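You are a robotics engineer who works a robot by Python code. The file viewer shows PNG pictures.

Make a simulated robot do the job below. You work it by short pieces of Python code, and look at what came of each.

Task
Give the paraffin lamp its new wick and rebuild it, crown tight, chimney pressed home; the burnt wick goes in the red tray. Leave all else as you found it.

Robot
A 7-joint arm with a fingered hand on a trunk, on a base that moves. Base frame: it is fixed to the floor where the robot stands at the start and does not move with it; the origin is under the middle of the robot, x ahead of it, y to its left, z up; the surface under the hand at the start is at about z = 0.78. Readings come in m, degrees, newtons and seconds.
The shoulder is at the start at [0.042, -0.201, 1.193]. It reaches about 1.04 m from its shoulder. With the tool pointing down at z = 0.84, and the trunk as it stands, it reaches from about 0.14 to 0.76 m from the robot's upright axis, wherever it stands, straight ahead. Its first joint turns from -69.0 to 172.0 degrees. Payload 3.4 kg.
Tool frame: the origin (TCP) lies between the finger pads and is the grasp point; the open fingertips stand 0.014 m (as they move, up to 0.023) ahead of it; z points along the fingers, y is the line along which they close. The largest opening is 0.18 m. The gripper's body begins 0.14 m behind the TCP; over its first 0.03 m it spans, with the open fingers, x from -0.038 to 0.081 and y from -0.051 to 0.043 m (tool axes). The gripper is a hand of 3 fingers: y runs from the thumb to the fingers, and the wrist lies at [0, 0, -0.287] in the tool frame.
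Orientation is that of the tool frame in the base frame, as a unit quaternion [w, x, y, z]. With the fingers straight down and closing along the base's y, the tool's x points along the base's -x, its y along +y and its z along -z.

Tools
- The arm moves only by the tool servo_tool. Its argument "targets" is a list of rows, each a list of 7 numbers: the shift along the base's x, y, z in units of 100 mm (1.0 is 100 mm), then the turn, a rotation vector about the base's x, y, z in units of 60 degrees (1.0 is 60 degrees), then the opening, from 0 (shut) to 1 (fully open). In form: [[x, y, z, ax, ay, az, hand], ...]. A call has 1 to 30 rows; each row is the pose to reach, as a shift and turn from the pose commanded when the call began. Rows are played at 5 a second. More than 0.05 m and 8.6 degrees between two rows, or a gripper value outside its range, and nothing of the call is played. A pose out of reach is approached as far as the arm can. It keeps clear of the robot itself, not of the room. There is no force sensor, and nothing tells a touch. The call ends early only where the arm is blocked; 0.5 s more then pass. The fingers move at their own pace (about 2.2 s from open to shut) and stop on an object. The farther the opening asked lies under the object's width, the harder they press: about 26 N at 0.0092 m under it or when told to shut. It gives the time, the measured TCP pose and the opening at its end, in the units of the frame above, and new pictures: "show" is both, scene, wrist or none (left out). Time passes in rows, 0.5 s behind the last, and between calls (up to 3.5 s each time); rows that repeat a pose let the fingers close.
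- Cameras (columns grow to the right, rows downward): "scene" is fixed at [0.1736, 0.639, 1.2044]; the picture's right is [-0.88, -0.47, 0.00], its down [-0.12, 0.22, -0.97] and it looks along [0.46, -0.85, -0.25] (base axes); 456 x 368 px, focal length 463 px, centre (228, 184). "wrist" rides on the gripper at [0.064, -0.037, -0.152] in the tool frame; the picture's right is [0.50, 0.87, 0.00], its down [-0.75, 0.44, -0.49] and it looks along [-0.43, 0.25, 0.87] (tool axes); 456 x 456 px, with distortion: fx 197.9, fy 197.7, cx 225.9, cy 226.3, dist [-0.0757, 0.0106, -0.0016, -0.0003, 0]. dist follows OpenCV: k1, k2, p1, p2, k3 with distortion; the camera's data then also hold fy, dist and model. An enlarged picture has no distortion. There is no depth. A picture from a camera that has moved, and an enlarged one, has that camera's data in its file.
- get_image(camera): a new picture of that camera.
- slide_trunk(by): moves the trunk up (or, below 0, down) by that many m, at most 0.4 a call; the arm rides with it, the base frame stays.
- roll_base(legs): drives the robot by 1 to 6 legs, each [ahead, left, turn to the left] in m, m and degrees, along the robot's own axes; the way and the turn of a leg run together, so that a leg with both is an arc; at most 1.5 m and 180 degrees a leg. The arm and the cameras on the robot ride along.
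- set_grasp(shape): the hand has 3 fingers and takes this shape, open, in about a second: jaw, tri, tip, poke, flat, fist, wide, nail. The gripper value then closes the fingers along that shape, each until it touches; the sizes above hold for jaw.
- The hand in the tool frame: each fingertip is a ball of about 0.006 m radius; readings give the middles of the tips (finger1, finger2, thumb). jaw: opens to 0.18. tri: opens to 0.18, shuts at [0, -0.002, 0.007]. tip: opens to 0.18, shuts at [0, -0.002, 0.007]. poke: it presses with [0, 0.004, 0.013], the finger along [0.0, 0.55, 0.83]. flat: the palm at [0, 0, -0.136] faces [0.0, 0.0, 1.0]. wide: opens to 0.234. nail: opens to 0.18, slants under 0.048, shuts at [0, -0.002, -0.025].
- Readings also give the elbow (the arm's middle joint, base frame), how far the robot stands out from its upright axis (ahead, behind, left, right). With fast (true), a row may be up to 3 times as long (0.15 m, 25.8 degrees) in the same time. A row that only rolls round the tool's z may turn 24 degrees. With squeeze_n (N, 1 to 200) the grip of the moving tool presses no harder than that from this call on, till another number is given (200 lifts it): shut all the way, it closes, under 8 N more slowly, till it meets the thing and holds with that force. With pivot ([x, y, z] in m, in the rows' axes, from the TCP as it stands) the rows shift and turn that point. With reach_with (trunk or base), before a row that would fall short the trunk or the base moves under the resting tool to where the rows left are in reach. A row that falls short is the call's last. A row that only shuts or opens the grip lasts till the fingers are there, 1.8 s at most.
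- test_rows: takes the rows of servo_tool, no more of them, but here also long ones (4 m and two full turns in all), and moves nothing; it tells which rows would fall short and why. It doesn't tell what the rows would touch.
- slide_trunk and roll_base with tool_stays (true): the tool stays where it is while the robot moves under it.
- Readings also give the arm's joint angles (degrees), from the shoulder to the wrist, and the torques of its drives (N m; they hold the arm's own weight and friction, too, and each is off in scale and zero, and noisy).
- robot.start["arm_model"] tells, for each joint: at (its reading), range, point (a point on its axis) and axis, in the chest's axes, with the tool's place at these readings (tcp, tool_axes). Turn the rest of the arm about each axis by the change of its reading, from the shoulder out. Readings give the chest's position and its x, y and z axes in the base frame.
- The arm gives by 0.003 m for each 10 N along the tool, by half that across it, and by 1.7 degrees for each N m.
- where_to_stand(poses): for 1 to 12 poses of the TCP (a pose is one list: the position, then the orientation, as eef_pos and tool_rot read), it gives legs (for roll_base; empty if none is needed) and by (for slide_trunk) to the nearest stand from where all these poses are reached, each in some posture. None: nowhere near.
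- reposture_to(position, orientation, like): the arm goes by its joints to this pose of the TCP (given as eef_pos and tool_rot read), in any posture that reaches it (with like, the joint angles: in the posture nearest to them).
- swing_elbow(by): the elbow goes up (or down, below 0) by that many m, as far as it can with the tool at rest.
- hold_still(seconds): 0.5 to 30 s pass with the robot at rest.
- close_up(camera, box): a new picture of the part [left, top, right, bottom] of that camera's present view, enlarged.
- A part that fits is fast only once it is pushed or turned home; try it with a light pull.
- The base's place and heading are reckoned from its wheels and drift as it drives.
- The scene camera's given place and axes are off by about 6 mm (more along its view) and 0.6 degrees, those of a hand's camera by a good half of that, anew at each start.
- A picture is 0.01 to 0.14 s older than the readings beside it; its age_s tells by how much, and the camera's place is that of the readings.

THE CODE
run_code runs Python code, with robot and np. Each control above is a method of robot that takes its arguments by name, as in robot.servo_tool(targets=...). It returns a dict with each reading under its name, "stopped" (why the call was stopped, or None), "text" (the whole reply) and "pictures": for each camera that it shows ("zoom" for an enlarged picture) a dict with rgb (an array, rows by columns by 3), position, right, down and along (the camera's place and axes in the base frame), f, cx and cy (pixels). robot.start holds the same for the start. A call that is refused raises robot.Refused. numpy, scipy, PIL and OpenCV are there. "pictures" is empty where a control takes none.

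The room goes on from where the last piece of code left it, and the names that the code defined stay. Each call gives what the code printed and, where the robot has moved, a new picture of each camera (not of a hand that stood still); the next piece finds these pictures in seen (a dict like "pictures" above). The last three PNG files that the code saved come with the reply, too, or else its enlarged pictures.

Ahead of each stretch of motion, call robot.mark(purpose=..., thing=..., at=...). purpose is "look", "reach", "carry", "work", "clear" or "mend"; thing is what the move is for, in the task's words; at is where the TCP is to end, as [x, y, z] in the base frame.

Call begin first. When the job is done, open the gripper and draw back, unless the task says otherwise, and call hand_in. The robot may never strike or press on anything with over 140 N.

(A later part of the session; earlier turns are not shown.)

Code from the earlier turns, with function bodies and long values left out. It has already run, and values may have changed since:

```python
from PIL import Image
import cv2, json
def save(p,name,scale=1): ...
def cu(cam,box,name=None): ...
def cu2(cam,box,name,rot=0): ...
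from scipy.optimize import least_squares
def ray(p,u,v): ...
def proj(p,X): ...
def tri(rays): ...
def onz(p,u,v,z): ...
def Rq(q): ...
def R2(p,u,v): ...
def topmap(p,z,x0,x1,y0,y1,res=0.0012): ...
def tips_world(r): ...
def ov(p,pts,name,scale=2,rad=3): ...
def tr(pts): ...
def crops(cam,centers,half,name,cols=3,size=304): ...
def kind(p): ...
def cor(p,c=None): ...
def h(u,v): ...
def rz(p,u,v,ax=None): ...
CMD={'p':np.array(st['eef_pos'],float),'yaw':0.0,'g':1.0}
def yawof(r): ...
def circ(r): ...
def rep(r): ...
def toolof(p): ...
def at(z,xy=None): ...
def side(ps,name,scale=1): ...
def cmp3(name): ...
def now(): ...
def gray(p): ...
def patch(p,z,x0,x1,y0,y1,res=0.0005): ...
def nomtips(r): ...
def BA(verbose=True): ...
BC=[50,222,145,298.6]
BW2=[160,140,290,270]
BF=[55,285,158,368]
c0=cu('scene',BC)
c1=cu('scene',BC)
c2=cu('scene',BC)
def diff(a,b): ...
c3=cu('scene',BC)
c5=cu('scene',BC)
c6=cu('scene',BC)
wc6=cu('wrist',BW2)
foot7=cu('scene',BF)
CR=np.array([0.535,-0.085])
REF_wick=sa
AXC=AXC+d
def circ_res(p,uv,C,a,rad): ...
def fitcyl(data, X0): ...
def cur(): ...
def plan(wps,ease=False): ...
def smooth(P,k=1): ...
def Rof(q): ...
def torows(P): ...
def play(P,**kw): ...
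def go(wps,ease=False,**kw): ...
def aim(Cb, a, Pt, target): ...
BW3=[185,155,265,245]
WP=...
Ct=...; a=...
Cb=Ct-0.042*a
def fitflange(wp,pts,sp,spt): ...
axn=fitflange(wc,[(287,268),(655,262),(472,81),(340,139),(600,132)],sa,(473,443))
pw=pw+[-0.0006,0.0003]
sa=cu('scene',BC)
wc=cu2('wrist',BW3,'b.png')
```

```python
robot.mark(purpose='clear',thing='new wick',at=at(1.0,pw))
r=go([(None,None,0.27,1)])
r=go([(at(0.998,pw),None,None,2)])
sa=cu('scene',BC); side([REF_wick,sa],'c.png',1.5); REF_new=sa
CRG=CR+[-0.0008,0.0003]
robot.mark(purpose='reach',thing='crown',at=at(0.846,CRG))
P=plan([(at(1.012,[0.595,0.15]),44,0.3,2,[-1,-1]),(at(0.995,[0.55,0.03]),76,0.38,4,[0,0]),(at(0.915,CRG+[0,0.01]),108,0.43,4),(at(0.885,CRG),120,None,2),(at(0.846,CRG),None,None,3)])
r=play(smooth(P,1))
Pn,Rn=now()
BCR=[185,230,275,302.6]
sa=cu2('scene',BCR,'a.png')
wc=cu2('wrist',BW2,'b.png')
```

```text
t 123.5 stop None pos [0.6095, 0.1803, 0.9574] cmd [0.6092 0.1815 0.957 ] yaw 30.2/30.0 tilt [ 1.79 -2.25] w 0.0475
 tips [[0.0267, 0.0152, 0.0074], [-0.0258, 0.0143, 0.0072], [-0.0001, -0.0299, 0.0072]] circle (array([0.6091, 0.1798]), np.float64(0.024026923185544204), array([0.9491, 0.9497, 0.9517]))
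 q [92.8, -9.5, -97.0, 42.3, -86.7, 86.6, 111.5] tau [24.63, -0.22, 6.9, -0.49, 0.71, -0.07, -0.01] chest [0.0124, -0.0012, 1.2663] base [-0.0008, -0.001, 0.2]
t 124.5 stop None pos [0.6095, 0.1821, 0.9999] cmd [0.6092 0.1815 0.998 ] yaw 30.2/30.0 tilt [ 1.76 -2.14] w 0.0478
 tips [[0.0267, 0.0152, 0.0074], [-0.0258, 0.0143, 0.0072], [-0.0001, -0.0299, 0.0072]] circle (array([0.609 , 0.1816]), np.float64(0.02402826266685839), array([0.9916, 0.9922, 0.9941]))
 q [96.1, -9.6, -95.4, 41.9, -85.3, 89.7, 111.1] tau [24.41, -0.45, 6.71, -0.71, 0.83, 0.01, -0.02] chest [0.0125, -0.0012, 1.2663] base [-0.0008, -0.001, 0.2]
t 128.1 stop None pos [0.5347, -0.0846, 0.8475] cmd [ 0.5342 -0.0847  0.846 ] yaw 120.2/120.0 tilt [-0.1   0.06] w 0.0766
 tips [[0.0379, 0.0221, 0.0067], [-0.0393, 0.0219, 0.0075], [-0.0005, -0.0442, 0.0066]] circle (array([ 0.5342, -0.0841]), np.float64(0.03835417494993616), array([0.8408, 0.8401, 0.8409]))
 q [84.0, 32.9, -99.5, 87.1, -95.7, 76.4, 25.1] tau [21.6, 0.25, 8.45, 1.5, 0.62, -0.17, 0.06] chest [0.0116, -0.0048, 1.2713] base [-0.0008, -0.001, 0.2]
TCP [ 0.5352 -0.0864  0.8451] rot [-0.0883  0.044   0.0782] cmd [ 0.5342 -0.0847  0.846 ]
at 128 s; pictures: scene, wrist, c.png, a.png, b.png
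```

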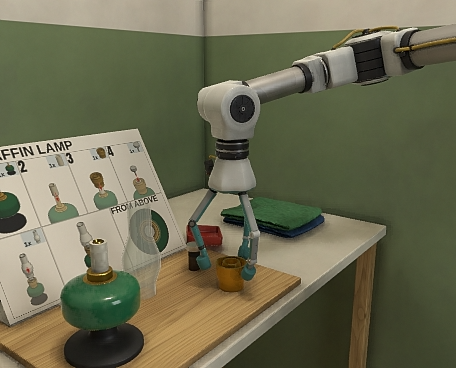

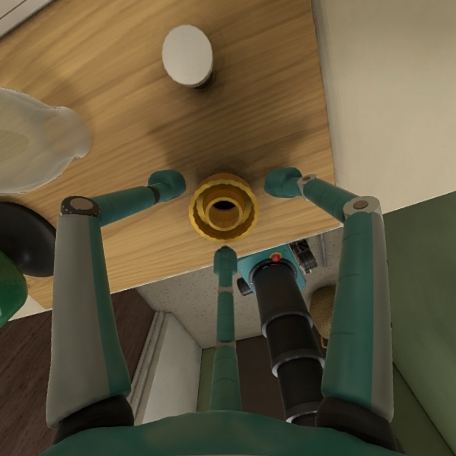

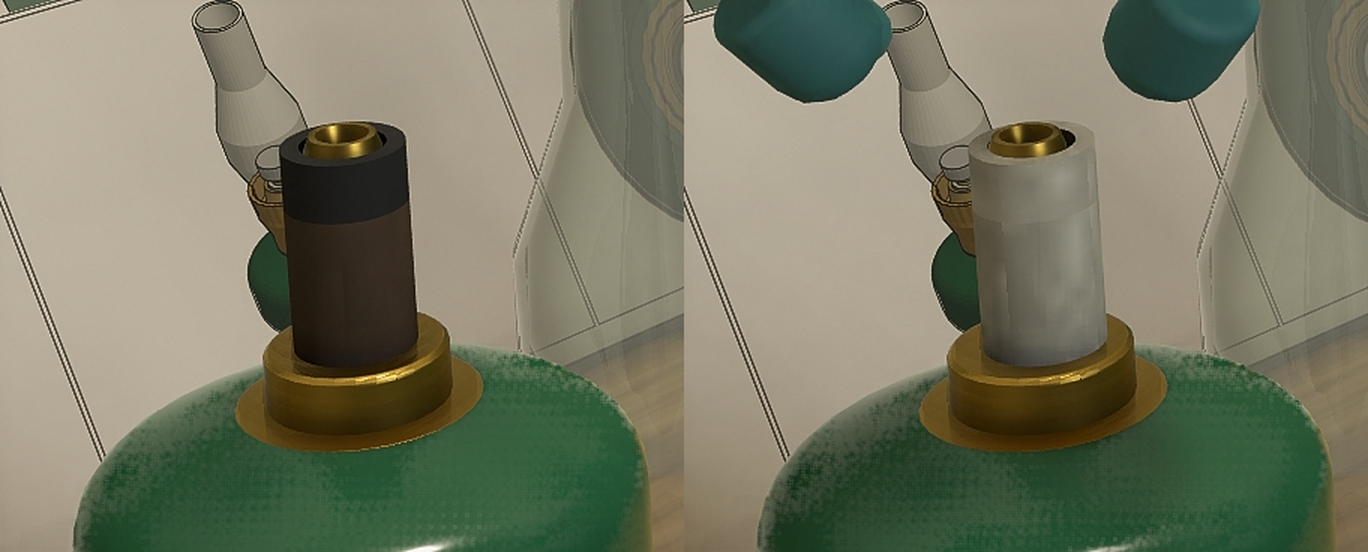

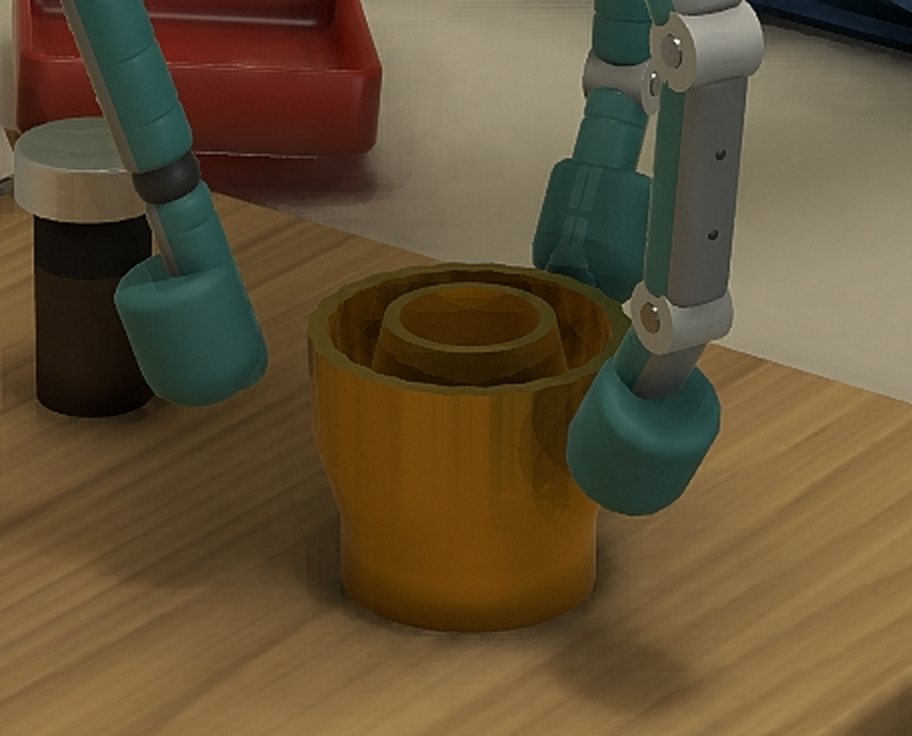

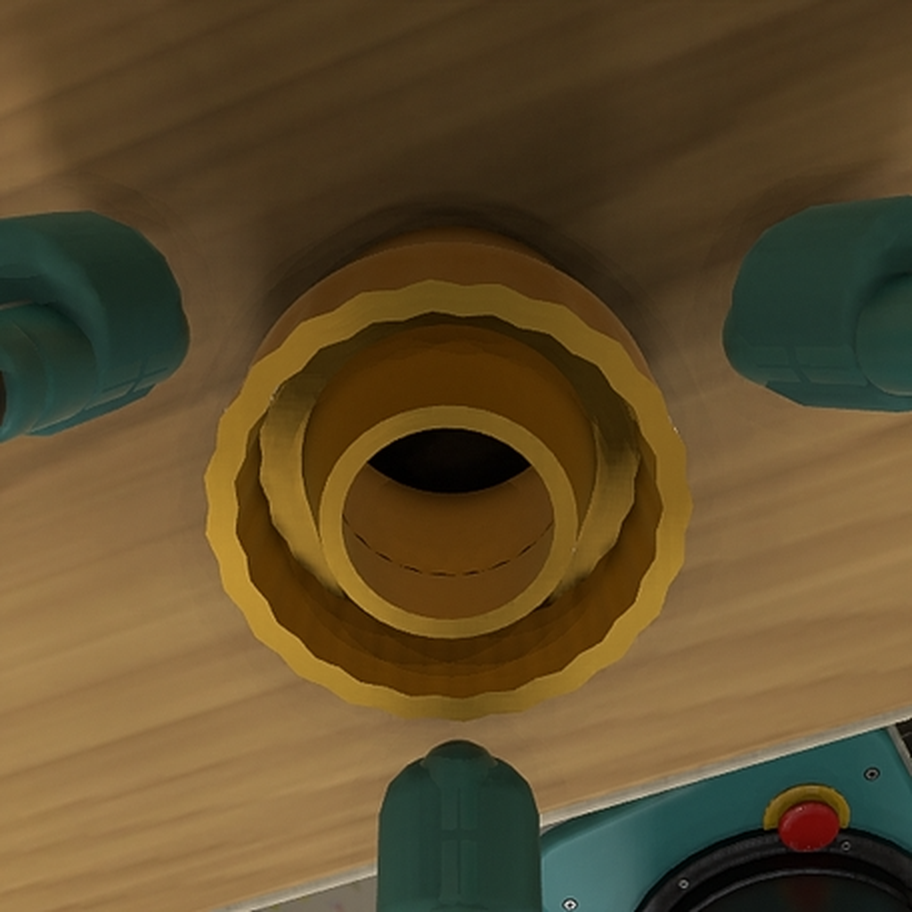

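```python
Pt,Rt=toolof(wc); X,e=tri([R2(cor(wc),448,523),R2(cor(sa),471,317)]); print(X,e,X-Pt)
d=(X-Pt)[:2]*0.7; assert np.linalg.norm(d)<0.003
CRG=CRG+d
r=go([(at(0.846,CRG),None,0.36,1),(None,None,0.0,1)],squeeze_n=26)
robot.mark(purpose='carry',thing='crown',at=at(0.964,AXC))
AXC=np.array([0.6113,0.1783])
P=plan([(at(0.875,CRG),None,None,2),(at(0.96,[0.54,-0.03]),128,None,4),(at(1.035,[0.565,0.09]),140,None,4),(at(1.045,AXC-[0.003,0.006]),149,None,3),(at(1.04,AXC),150,None,1),(at(1.024,AXC),None,None,3)])
r=play(smooth(P,1))
Pn,Rn=now()
BK=[42,192,152,280.8]
sa=cu2('scene',BK,'a.png')
wc=cu2('wrist',BW2,'b.png')
```

```text
[ 0.5364 -0.0862  0.8476] [0.0006846950954178836, 0.0006846950954176447] [0.0012 0.0002 0.0025]
t 129.6 stop None pos [0.5346, -0.0857, 0.8454] cmd [ 0.535  -0.0846  0.846 ] yaw 120.2/120.0 tilt [-0.1   0.06] w 0.0565
 tips [[0.0281, 0.0166, 0.0065], [-0.0279, 0.0167, 0.006], [-0.0001, -0.0317, 0.0051]] circle (array([ 0.5341, -0.086 ]), np.float64(0.02628282898776807), array([0.8389, 0.8395, 0.8403]))
 q [84.0, 32.9, -99.5, 87.0, -95.7, 76.4, 25.0] tau [21.91, -0.52, 9.04, 1.59, 0.8, -0.08, 0.04] chest [0.0117, -0.0048, 1.2713] base [-0.0008, -0.001, 0.2]
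t 133.6 stop None pos [0.6124, 0.179, 1.0254] cmd [0.6113 0.1783 1.024 ] yaw 150.0/150.0 tilt [0.28 0.16] w 0.0564
 tips [[0.0272, 0.0173, 0.0064], [-0.0287, 0.0165, 0.0056], [-0.0001, -0.0317, 0.0051]] circle (array([0.6117, 0.1787]), np.float64(0.026339055374690473), array([1.019 , 1.0196, 1.0205]))
 q [96.6, -8.4, -92.6, 41.3, -84.4, 91.3, -10.4] tau [24.22, 0.86, 6.59, -0.12, 0.77, -0.2, 0.07] chest [0.0116, -0.0009, 1.268] base [-0.0008, -0.001, 0.2]
TCP [0.613  0.1788 1.0223] rot [ 0.1818 -0.2961 -0.0365] cmd [0.6113 0.1783 1.024 ]
at 134 s; pictures: scene, wrist, a.png, b.png
```

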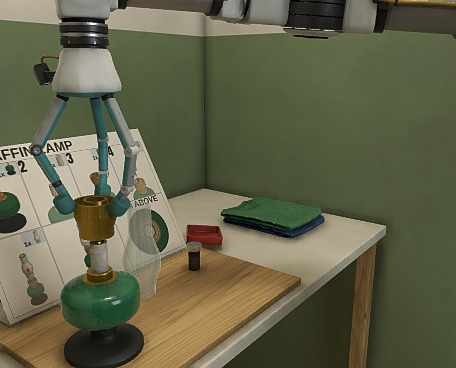

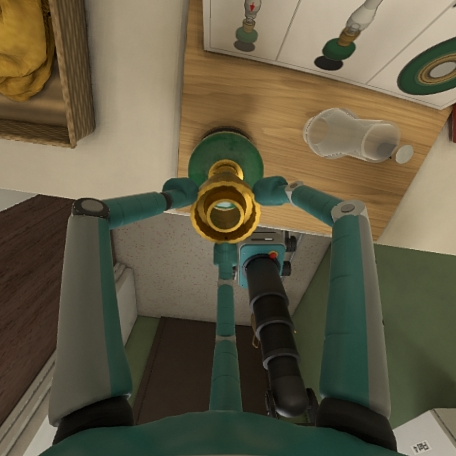

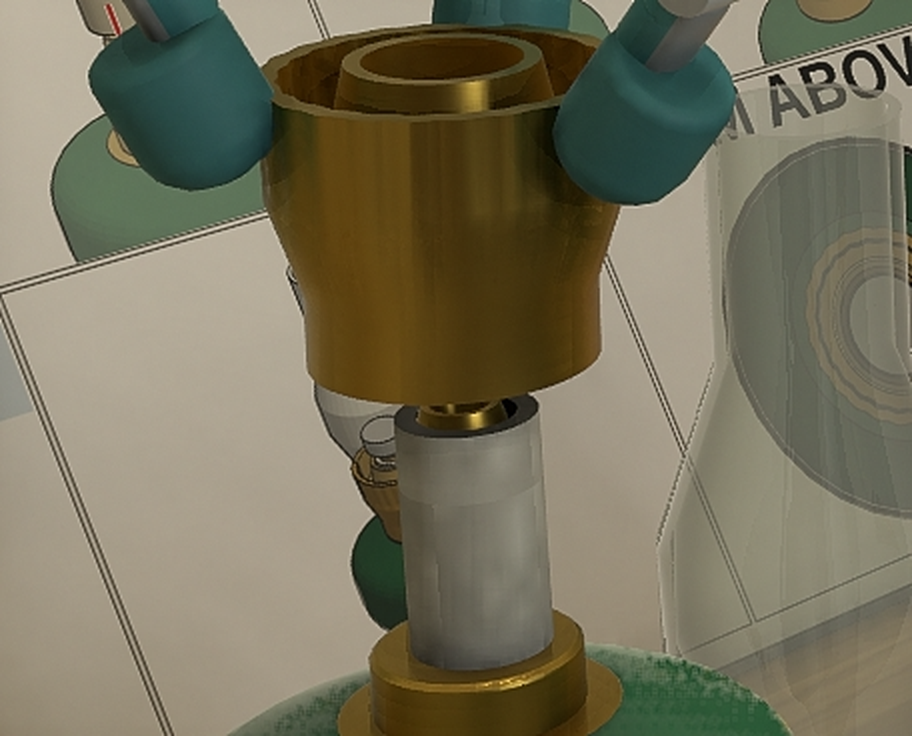

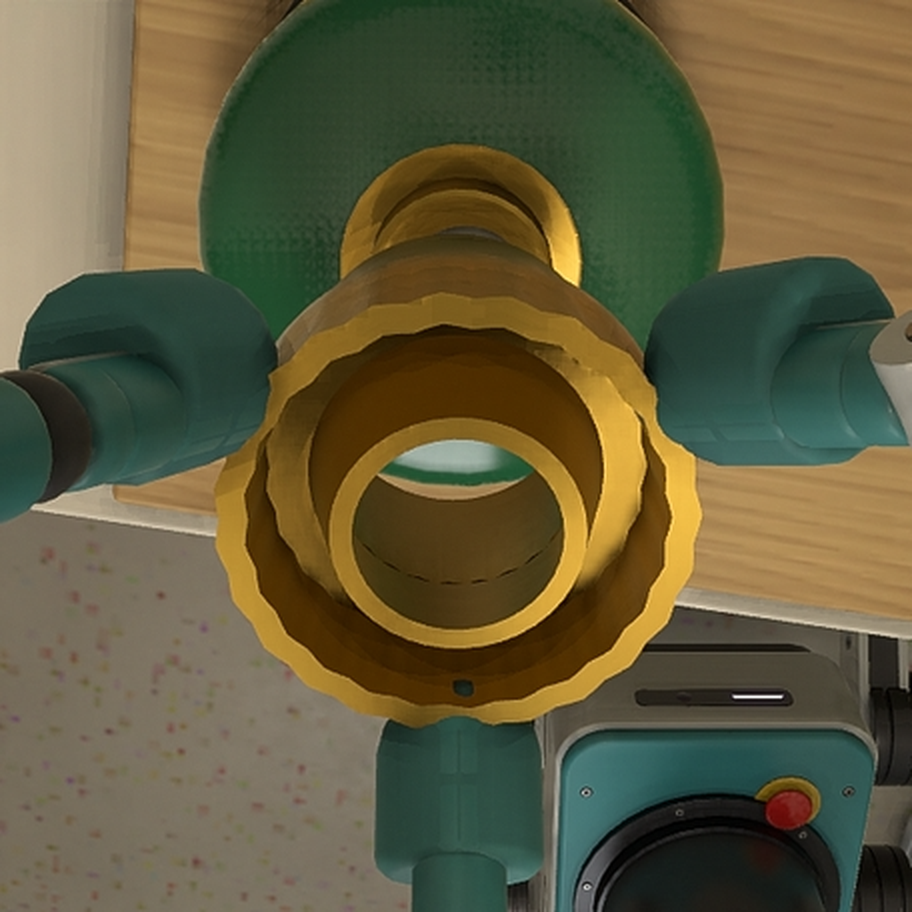

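```python
Ct,a=fitcyl([(wc,[(328,532),(587,530),(458,418),(458,649)],0,0.016),(wc,[(351,535),(564,533),(458,439),(458,628)],0,0.0132),(wc,[(458,234),(400,247),(520,248)],0.053,0.0238),(sa,[(341,66),(543,52),(440,33),(445,85)],0,0.016),(sa,[(308,366),(601,350),(440,403)],0.053,0.0238)],[0.612,0.178,1.027])
Cb=Ct-0.053*a
print('top',Ct,'bottom',Cb,'tilt deg',np.degrees(a[:2]))
tp=proj(cor(sa),[0.6116,0.1786,0.9652])[0]*2+.5; print(tp)
def fitflange2(wp,pts,sp,spts):
    z=np.array([0,0,1.])
    def res(x): return np.r_[circ_res(wp,pts,np.r_[x[:2],0.9088],z,0.0238),circ_res(sp,spts,np.r_[x[:2],0.9088],z,0.0238)]
    s=least_squares(res,[0.6115,0.1785],x_scale=.001); print('axis',s.x,np.round(s.fun,1)); return s.x[:2]
axn=fitflange2(wc,[(340,265),(581,262),(460,144),(375,181),(545,180)],sa,[(338,723),(623,692)])
print(axn-Cb[:2],axn-Ct[:2])
```

```text
rms 1.724384230165298 [ 1.1 -1.3  0.3 -0.8  0.9 -1.4  0.9 -2.   0.9  0.3 -0.4 -3.   4.2 -1.   0.8 -0.5  1.3 -3.4]
top [0.6125 0.1786 1.0261] bottom [0.613  0.1786 0.9731] tilt deg [-0.5386  0.0935]
[462.648  403.5184]
axis [0.6135 0.1781] [ 1.5 -1.   2.3  2.   0.2 -2.4  2.5]
[ 0.0005 -0.0005] [ 0.001  -0.0005]
at 134 s; pictures: none, as the robot has not moved
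```

```python
def relfit(part,ref,X0,verbose=True):
    # part: (pic, pts, depth, radius); ref: (pic, pts, z, radius) circles on the lamp's axis; the wrist camera may shift
    z=np.array([0,0,1.])
    def sh(p,x):
        q=cor(p)
        if kind(p)=='wrist': q=dict(q); q['position']=q['position']+x[5:8]
        return q
    def res(x):
        a=np.array([x[3],x[4],1]);a/=np.linalg.norm(a)
        return np.concatenate([circ_res(sh(p,x),uv,x[:3]-a*d,a,rad) for p,uv,d,rad in part]+[circ_res(sh(p,x),uv,np.r_[x[8:10],zz],z,rad) for p,uv,zz,rad in ref]+[x[5:8]/0.002*0.5,(x[8:10]-[0.6116,0.1785])/0.001*0.5])
    s=least_squares(res,np.r_[X0,0,0,0,0,0,0.6116,0.1785],x_scale=[.001]*3+[.02]*2+[.001]*5)
    a=np.array([s.x[3],s.x[4],1]);a/=np.linalg.norm(a)
    if verbose: print('rms',np.sqrt((s.fun**2).mean()),np.round(s.fun,1),'\nshift',s.x[5:8],'axis',s.x[8:10],'top',s.x[:3],'tilt',np.degrees(a[:2]))
    return s.x[:3],a,s.x[8:10],s.x[5:8]
Ct,a,axn,shf=relfit([(wc,[(328,532),(587,530),(458,418),(458,649)],0,0.016),(wc,[(351,535),(564,533),(458,439),(458,628)],0,0.0132),(wc,[(458,234),(400,247),(520,248)],0.053,0.0238),(sa,[(341,66),(543,52),(440,33),(445,85)],0,0.016),(sa,[(308,366),(601,350),(440,403)],0.053,0.0238)],
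 [(wc,[(340,265),(581,262),(460,144),(375,181),(545,180)],0.9088,0.0238),(sa,[(338,723),(623,692)],0.9088,0.0238)],[0.612,0.178,1.027])
Cb=Ct-0.053*a; print(Cb,axn-Cb[:2],axn-Ct[:2])
```

```text
rms 0.773247148982859 [ 0.2  0.1 -0.4  0.4  0.  -0.1  0.1 -0.8  0.2 -1.5  0.3  0.7  0.6 -1.   1.6  0.7 -0.3 -2.7  0.5  0.2  0.7  0.2 -0.1 -0.3  0.5 -0.2 -0.3  0.2  0.9 -0.6] 
shift [-0.0006 -0.0012  0.0008] axis [0.6133 0.1774] top [0.6118 0.1777 1.0261] tilt [-0.6952 -0.7544]
[0.6124 0.1784 0.9731] [ 0.0009 -0.0011] [ 0.0015 -0.0004]
at 134 s; pictures: none, as the robot has not moved
```

```python
pk=AXC+[0.0003,-0.0003]
r=play(smooth(plan([(at(0.99,pk),None,None,4),(at(0.974,pk),None,None,3)])))
Pn,Rn=now()
BK2=[48,215,148,295.7]
sa=cu2('scene',BK2,'a.png')
wc=cu2('wrist',BW2,'b.png')
```

```text
t 135.3 stop None pos [0.613, 0.1771, 0.9743] cmd [0.6116 0.178  0.974 ] yaw 150.1/150.0 tilt [-0.25 -0.05] w 0.0565
 tips [[0.0274, 0.0161, 0.0061], [-0.0275, 0.0165, 0.0066], [-0.0001, -0.0317, 0.0051]] circle (array([0.6128, 0.1771]), np.float64(0.025851142340954522), array([0.9682, 0.9678, 0.9691]))
 q [92.7, -8.5, -94.2, 40.8, -85.8, 88.1, -10.9] tau [24.66, -0.93, 6.54, 0.11, 0.73, -0.17, 0.03] chest [0.0117, -0.001, 1.268] base [-0.0008, -0.001, 0.2]
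TCP [0.6131 0.1775 0.9745] rot [0.0103 0.2424 0.0402] cmd [0.6116 0.178  0.974 ]
at 135 s; pictures: scene, wrist, a.png, b.png
```

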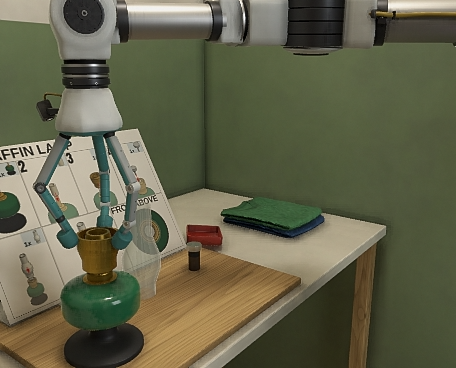

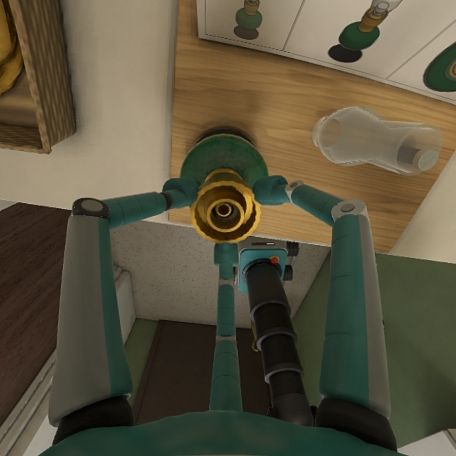

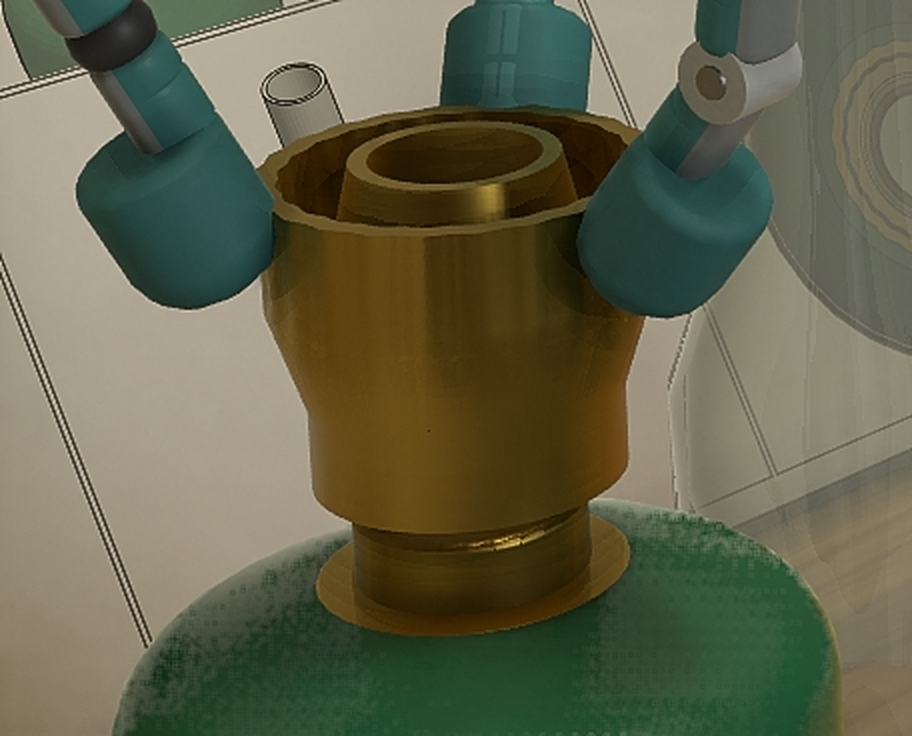

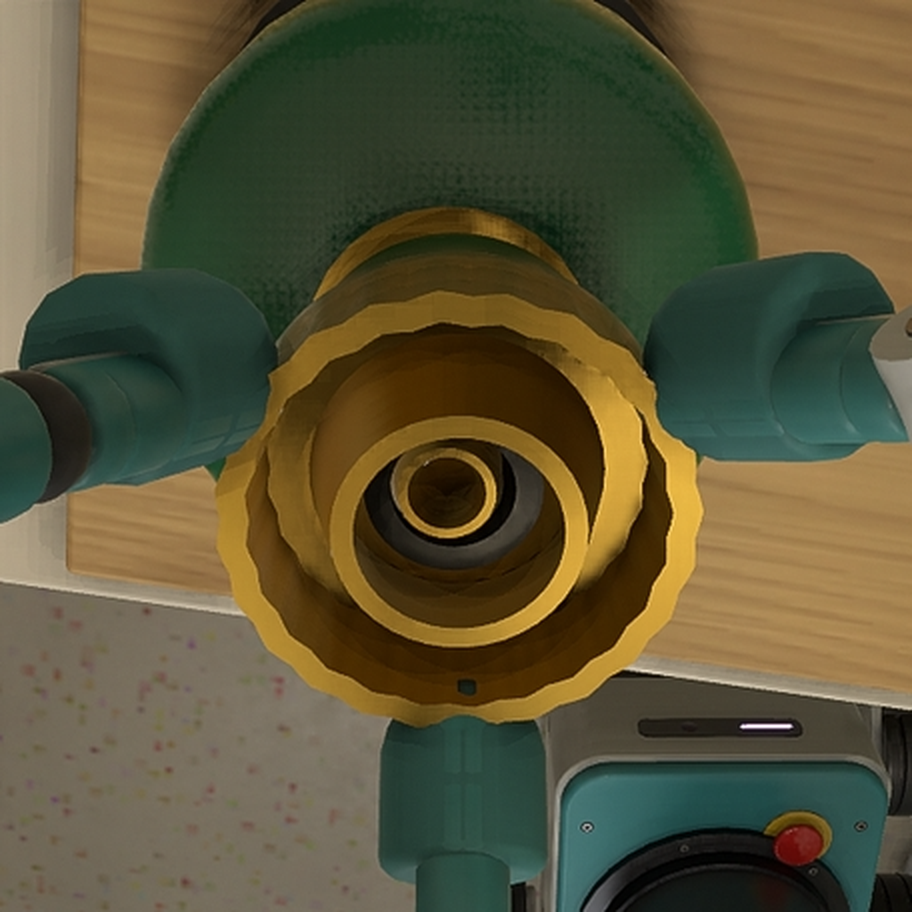

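```python
pk=pk+[-0.0008,0.0014]
r=go([(at(0.9735,pk),None,None,1),(at(0.964,pk),None,None,4)])
Pn,Rn=now()
k0=cu('scene',BC); wk0=cu('wrist',BW2)
side([c6,k0],'a.png',1.5); side([wc6,wk0],'b.png',1.5)
```

```text
t 136.6 stop None pos [0.6124, 0.1796, 0.966] cmd [0.6108 0.1794 0.964 ] yaw 150.0/150.0 tilt [-0.06 -0.22] w 0.0569
 tips [[0.0275, 0.016, 0.0058], [-0.0275, 0.0165, 0.0066], [0.0008, -0.0314, 0.0061]] circle (array([0.6121, 0.1793]), np.float64(0.025765809935640233), array([0.9603, 0.9594, 0.9598]))
 q [92.0, -8.8, -94.6, 40.6, -86.2, 87.5, -10.7] tau [23.02, -2.15, 6.21, 0.89, 1.41, 0.28, -0.04] chest [0.012, -0.0011, 1.268] base [-0.0008, -0.001, 0.2]
TCP [0.6134 0.1798 0.9653] rot [-0.1172  0.1166 -0.1691] cmd [0.6108 0.1794 0.964 ]
at 137 s; pictures: scene, wrist, a.png, b.png
```

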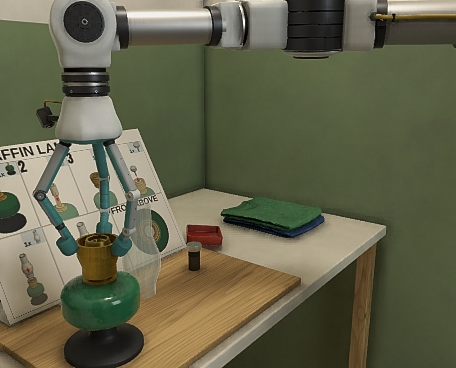

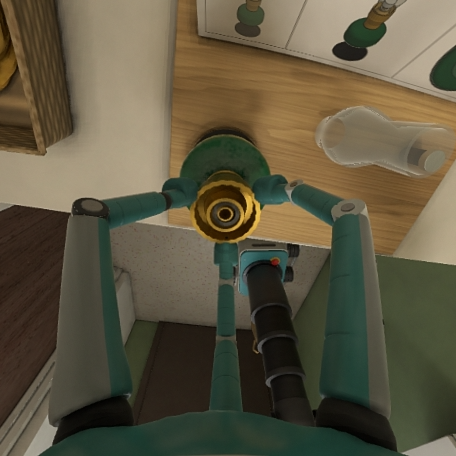

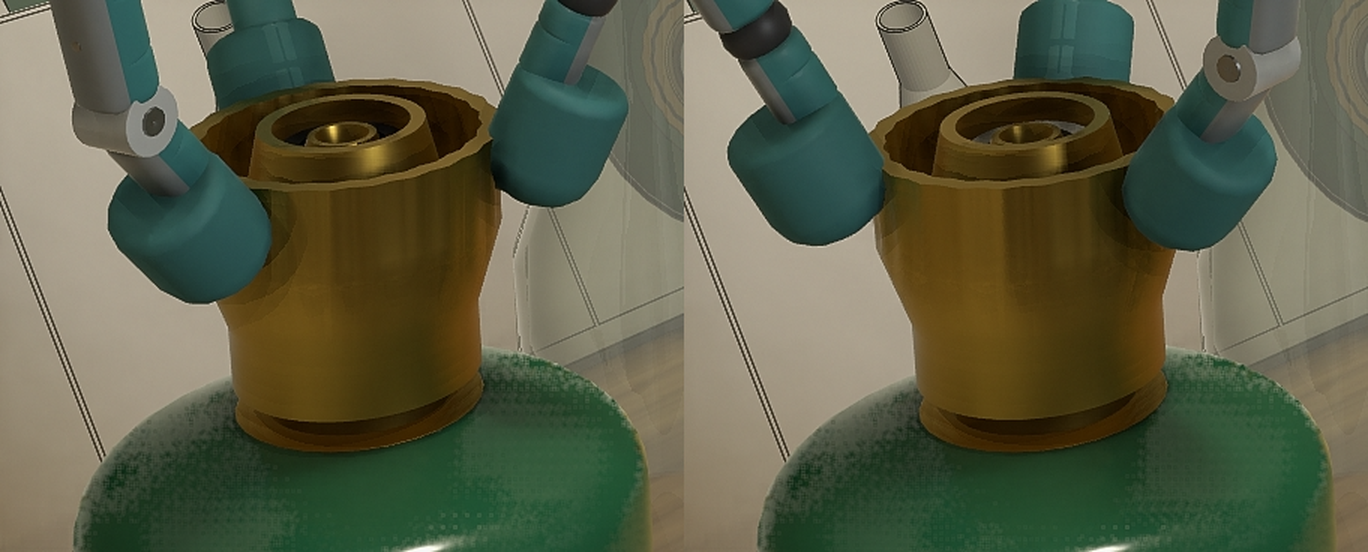

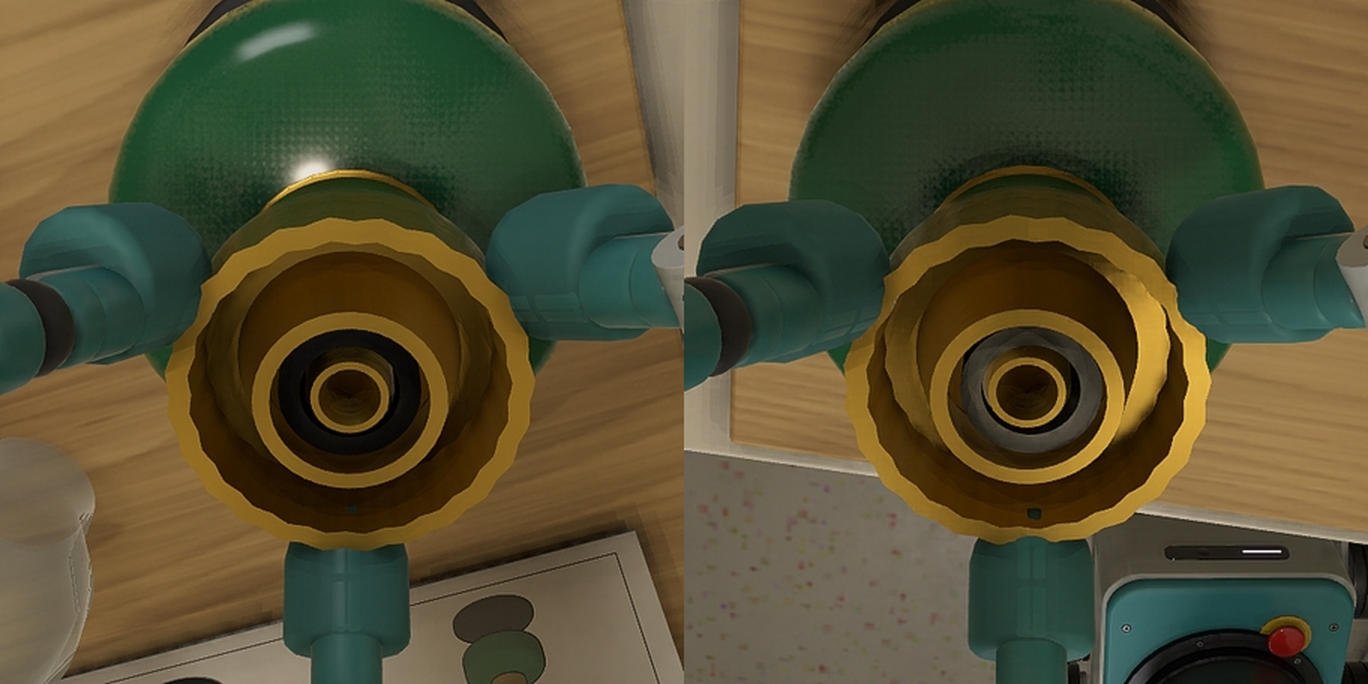

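```python
robot.mark(purpose='work',thing='crown',at=at(0.958,AXC))
AXC=np.array([0.6112,0.1787])
r=play(plan([(at(0.9623,AXC),-25,None,14)]))
k1=cu('scene',BC); wk1=cu('wrist',BW2); f1=cu('scene',BF)
side([k0,k1],'a.png',1.5); side([wk0,wk1],'b.png',1.5); side([foot7,f1,diff(foot7,f1)],'c.png')
```

```text
t 140.0 stop None pos [0.6106, 0.1795, 0.9638] cmd [0.6112 0.1787 0.9623] yaw -25.0/-25.0 tilt [-0.06  0.25] w 0.057
 tips [[0.027, 0.0167, 0.0064], [-0.0275, 0.0165, 0.0066], [0.0008, -0.0314, 0.0061]] circle (array([0.6109, 0.1797]), np.float64(0.02574054911942781), array([0.9575, 0.9572, 0.9576]))
 q [92.5, -8.4, -96.2, 41.4, -84.5, 86.3, 164.6] tau [24.63, 0.62, 6.04, -0.16, 0.63, 0.21, 0.07] chest [0.0115, -0.0008, 1.268] base [-0.0008, -0.001, 0.2]
at 140 s; pictures: scene, wrist, a.png, b.png, c.png
```

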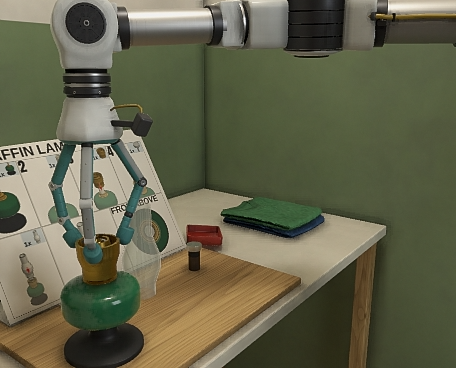

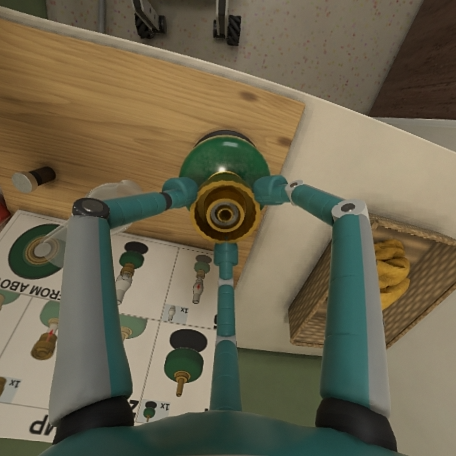

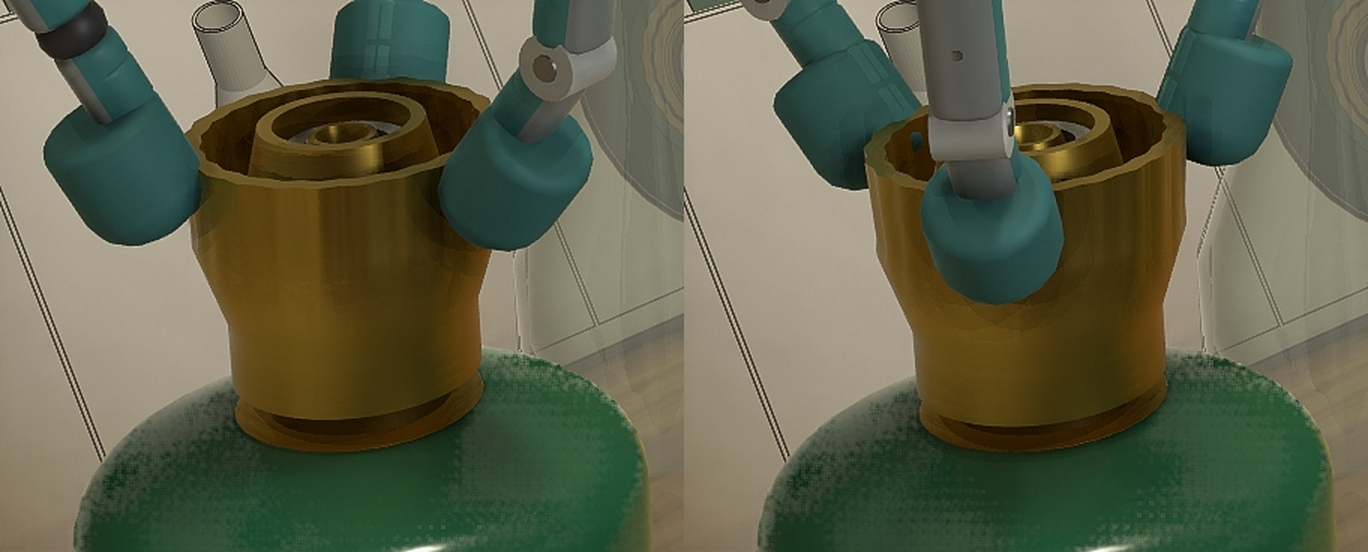

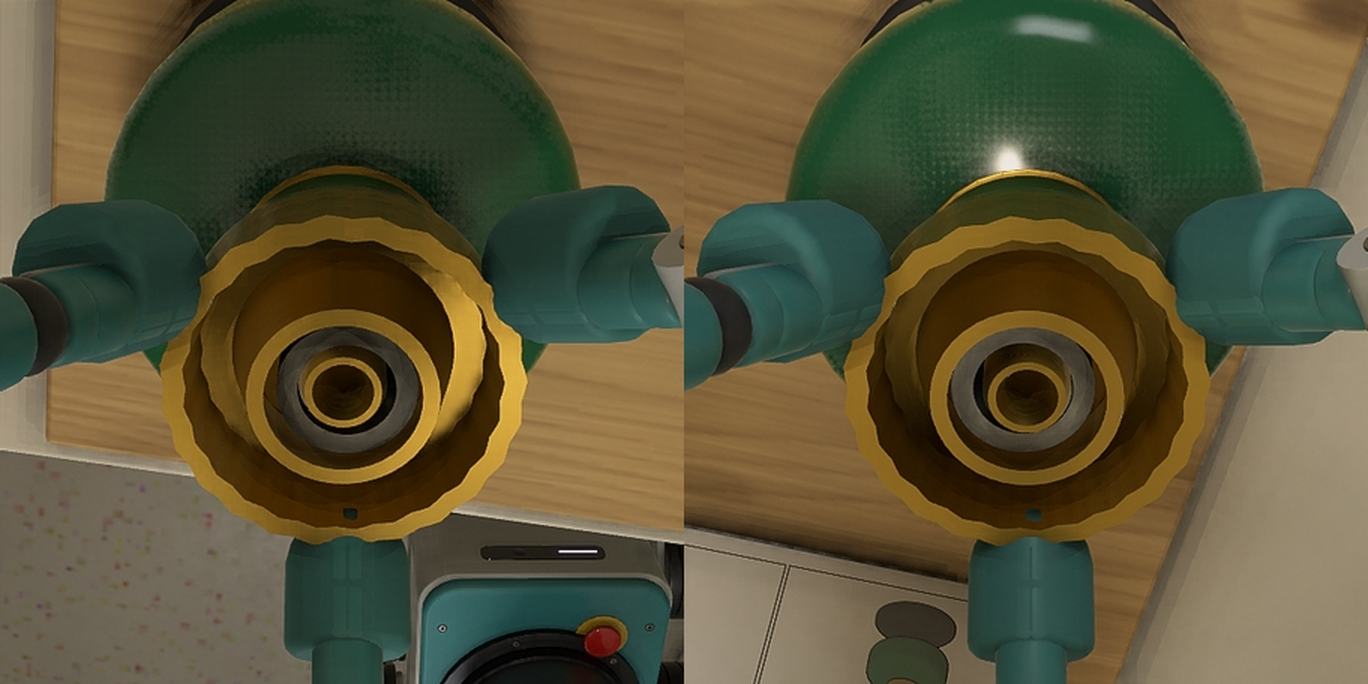

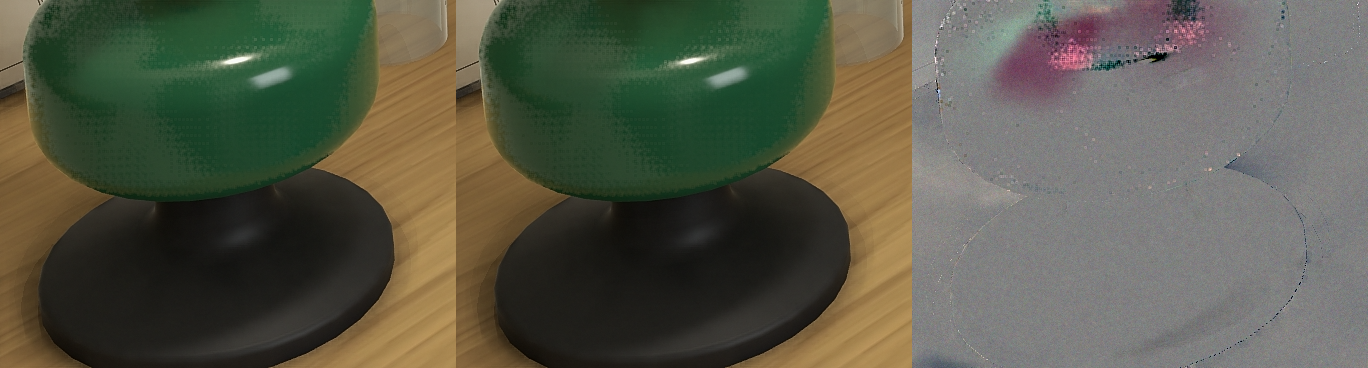

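```python
r=go([(None,None,0.43,1)])
r=play(plan([(None,303,None,15)]))
r=go([(at(0.9625,AXC),None,0.37,1),(None,None,0.0,1)])
r=play(plan([(at(0.9595,AXC),-25,None,24)]))
k2=cu('scene',BC); wk2=cu('wrist',BW2); f2=cu('scene',BF)
side([c2,k2],'a.png',1.5); side([wk1,wk2],'b.png',1.5); side([f1,f2,diff(f1,f2)],'c.png')
```

```text
t 141.3 stop None pos [0.6114, 0.1783, 0.9643] cmd [0.6112 0.1787 0.9623] yaw -24.8/-25.0 tilt [-0.06  0.25] w 0.0763
 tips [[0.0394, 0.022, 0.0068], [-0.0377, 0.0225, 0.0069], [0.0002, -0.0443, 0.0068]] circle (array([0.6108, 0.1788]), np.float64(0.03844164587947989), array([0.9577, 0.9574, 0.9573]))
 q [92.5, -8.3, -96.2, 41.4, -84.5, 86.4, 164.5] tau [24.65, 0.06, 6.67, -0.21, 0.82, -0.12, 0.01] chest [0.0115, -0.001, 1.268] base [-0.0008, -0.001, 0.2]
t 144.9 stop None pos [0.611, 0.1782, 0.9629] cmd [0.6112 0.1787 0.9623] yaw -57.2/303.0 tilt [-0.36  0.06] w 0.0768
 tips [[0.0394, 0.022, 0.0068], [-0.0377, 0.0225, 0.0069], [0.0, -0.0448, 0.0065]] circle (array([0.6104, 0.1787]), np.float64(0.03860843243857884), array([0.9562, 0.9557, 0.9566]))
 q [91.2, -8.5, -93.3, 41.0, -87.6, 87.8, -163.4] tau [24.19, -1.43, 6.25, 0.18, 0.86, 0.01, -0.03] chest [0.0115, -0.0011, 1.268] base [-0.0008, -0.001, 0.2]
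t 146.5 stop None pos [0.6109, 0.1783, 0.962] cmd [0.6112 0.1787 0.9625] yaw -57.2/303.0 tilt [-0.41 -0.04] w 0.0544
 tips [[0.0291, 0.0178, 0.0061], [-0.0287, 0.0169, 0.0058], [0.0009, -0.0299, 0.0059]] circle (array([0.6128, 0.18  ]), np.float64(0.02646676650561114), array([0.9559, 0.956 , 0.9563]))
 q [91.2, -8.5, -93.3, 40.9, -87.6, 87.9, -163.3] tau [25.82, -0.17, 7.04, -0.14, 0.49, -0.99, 0.04] chest [0.0113, -0.0013, 1.2679] base [-0.0008, -0.001, 0.2]
t 151.9 stop None pos [0.6115, 0.1774, 0.9584] cmd [0.6112 0.1787 0.9595] yaw -25.0/-25.0 tilt [-0.31  0.19] w 0.0548
 tips [[0.0287, 0.0165, 0.006], [-0.0284, 0.0163, 0.0061], [0.0009, -0.0299, 0.0059]] circle (array([0.6121, 0.1794]), np.float64(0.02595439216119401), array([0.9526, 0.9521, 0.9525]))
 q [91.8, -8.5, -95.6, 41.0, -85.4, 86.6, 164.4] tau [25.98, -2.77, 8.22, -0.09, 1.57, -0.74, 0.13] chest [0.0117, -0.0016, 1.2676] base [-0.0008, -0.001, 0.2]
at 152 s; pictures: scene, wrist, a.png, b.png, c.png
```

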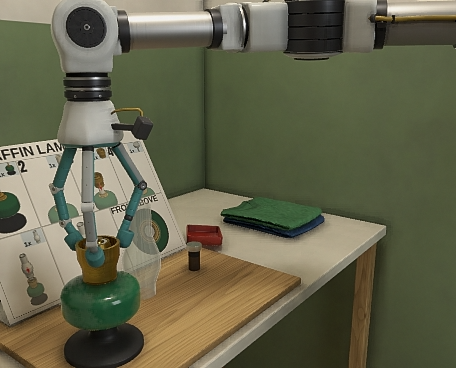

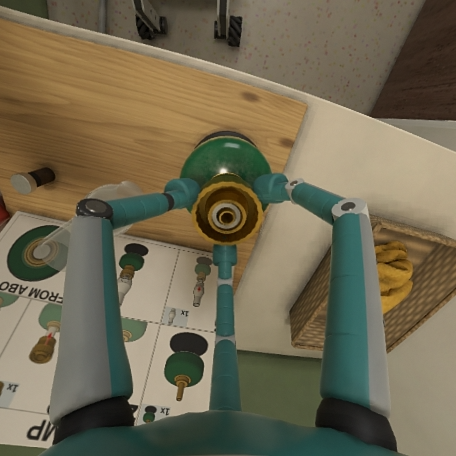

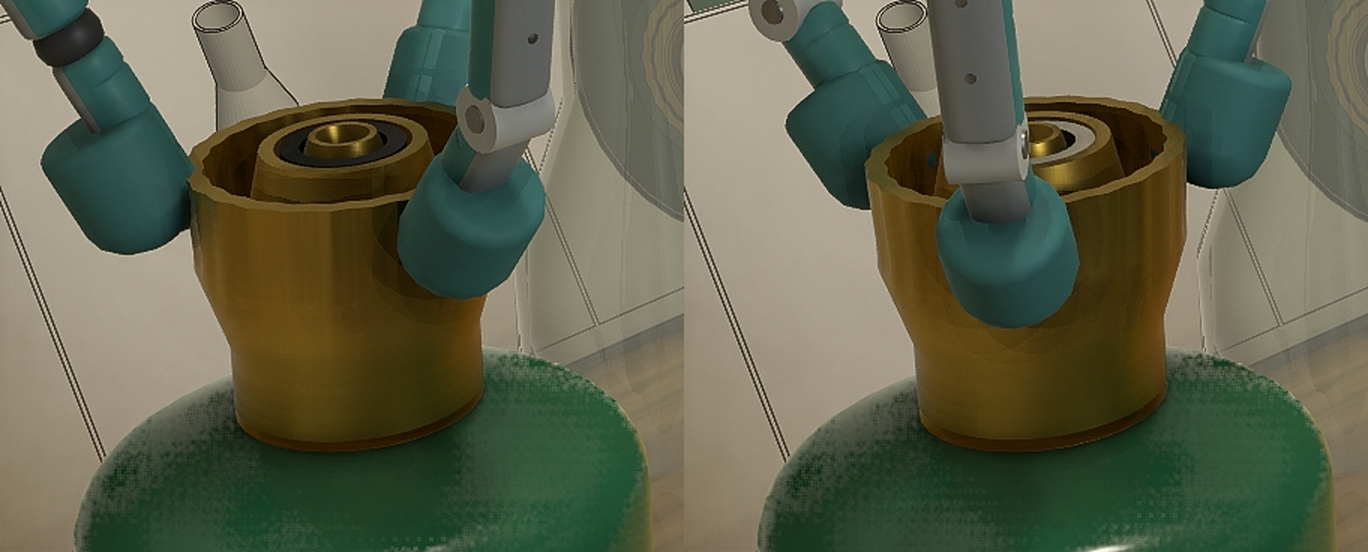

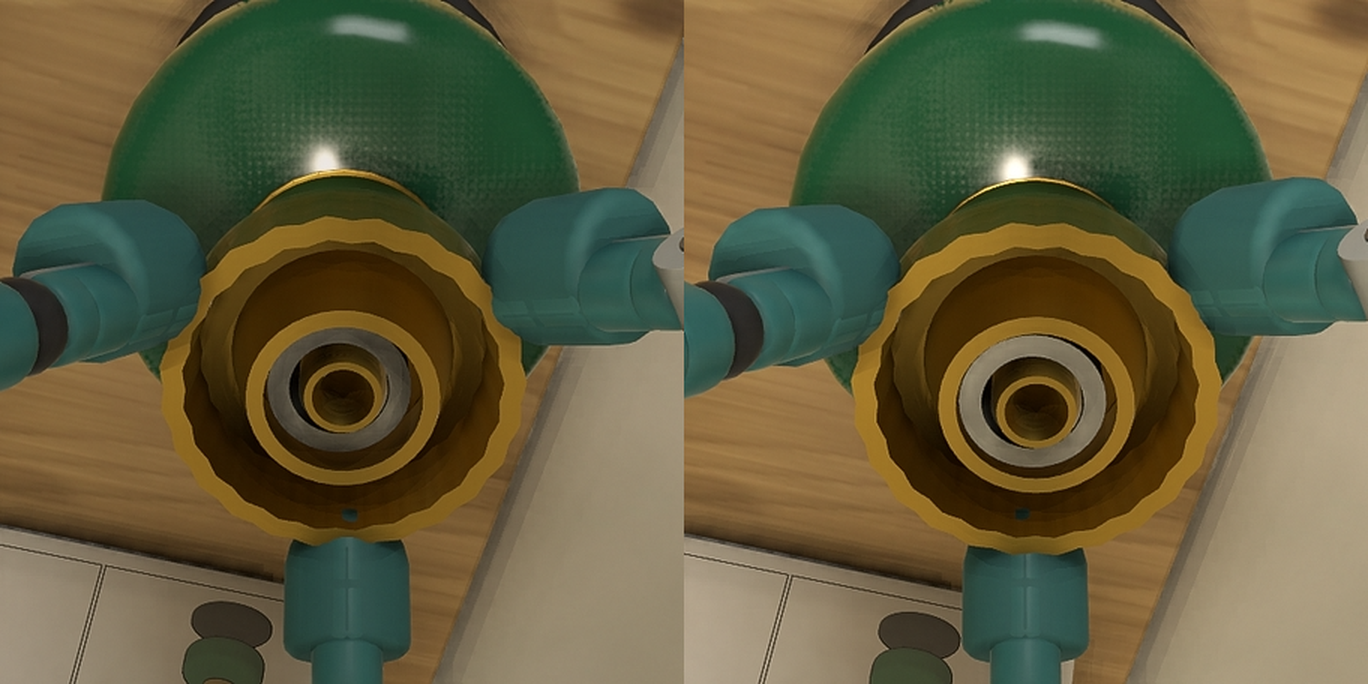

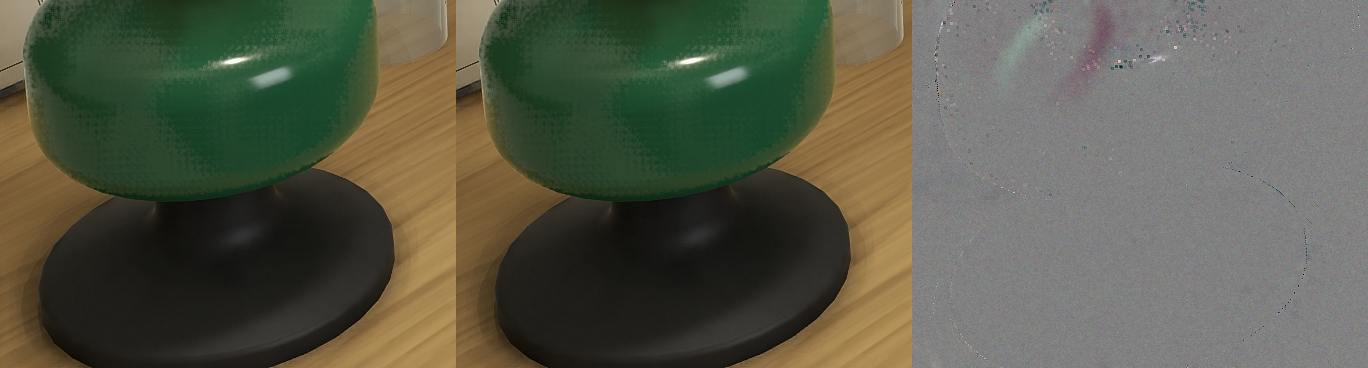

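```python
def edge(p):
    g=p['rgb'][270:305,215:245,:2].astype(float).sum(2).mean(1)
    d=-np.diff(g); i=np.argmax(d[:29]); w=np.clip(d[max(i-2,0):i+3],0,None); return 270+(w*np.arange(max(i-2,0),i+3)).sum()/w.sum()
for n,p in [('0',c0),('37',c1),('160',c2),('328',c3),('558',c5),('656',c6),('k0',k0),('k1',k1),('k2',k2)]: print(n,round(edge(p),2))
ims=[cv2.resize(p['rgb'][255:315,150:330],None,fx=3,fy=3,interpolation=cv2.INTER_CUBIC) for p in (c0,c1,c2,k2,c3,k1)]
Image.fromarray(np.vstack([np.hstack(ims[i:i+2]) for i in (0,2,4)])).save('a.png')
```

```text
0 299.45
37 296.77
160 292.99
328 288.82
558 282.79
656 280.09
k0 278.51
k1 283.14
k2 291.62
at 152 s; pictures: a.png
```

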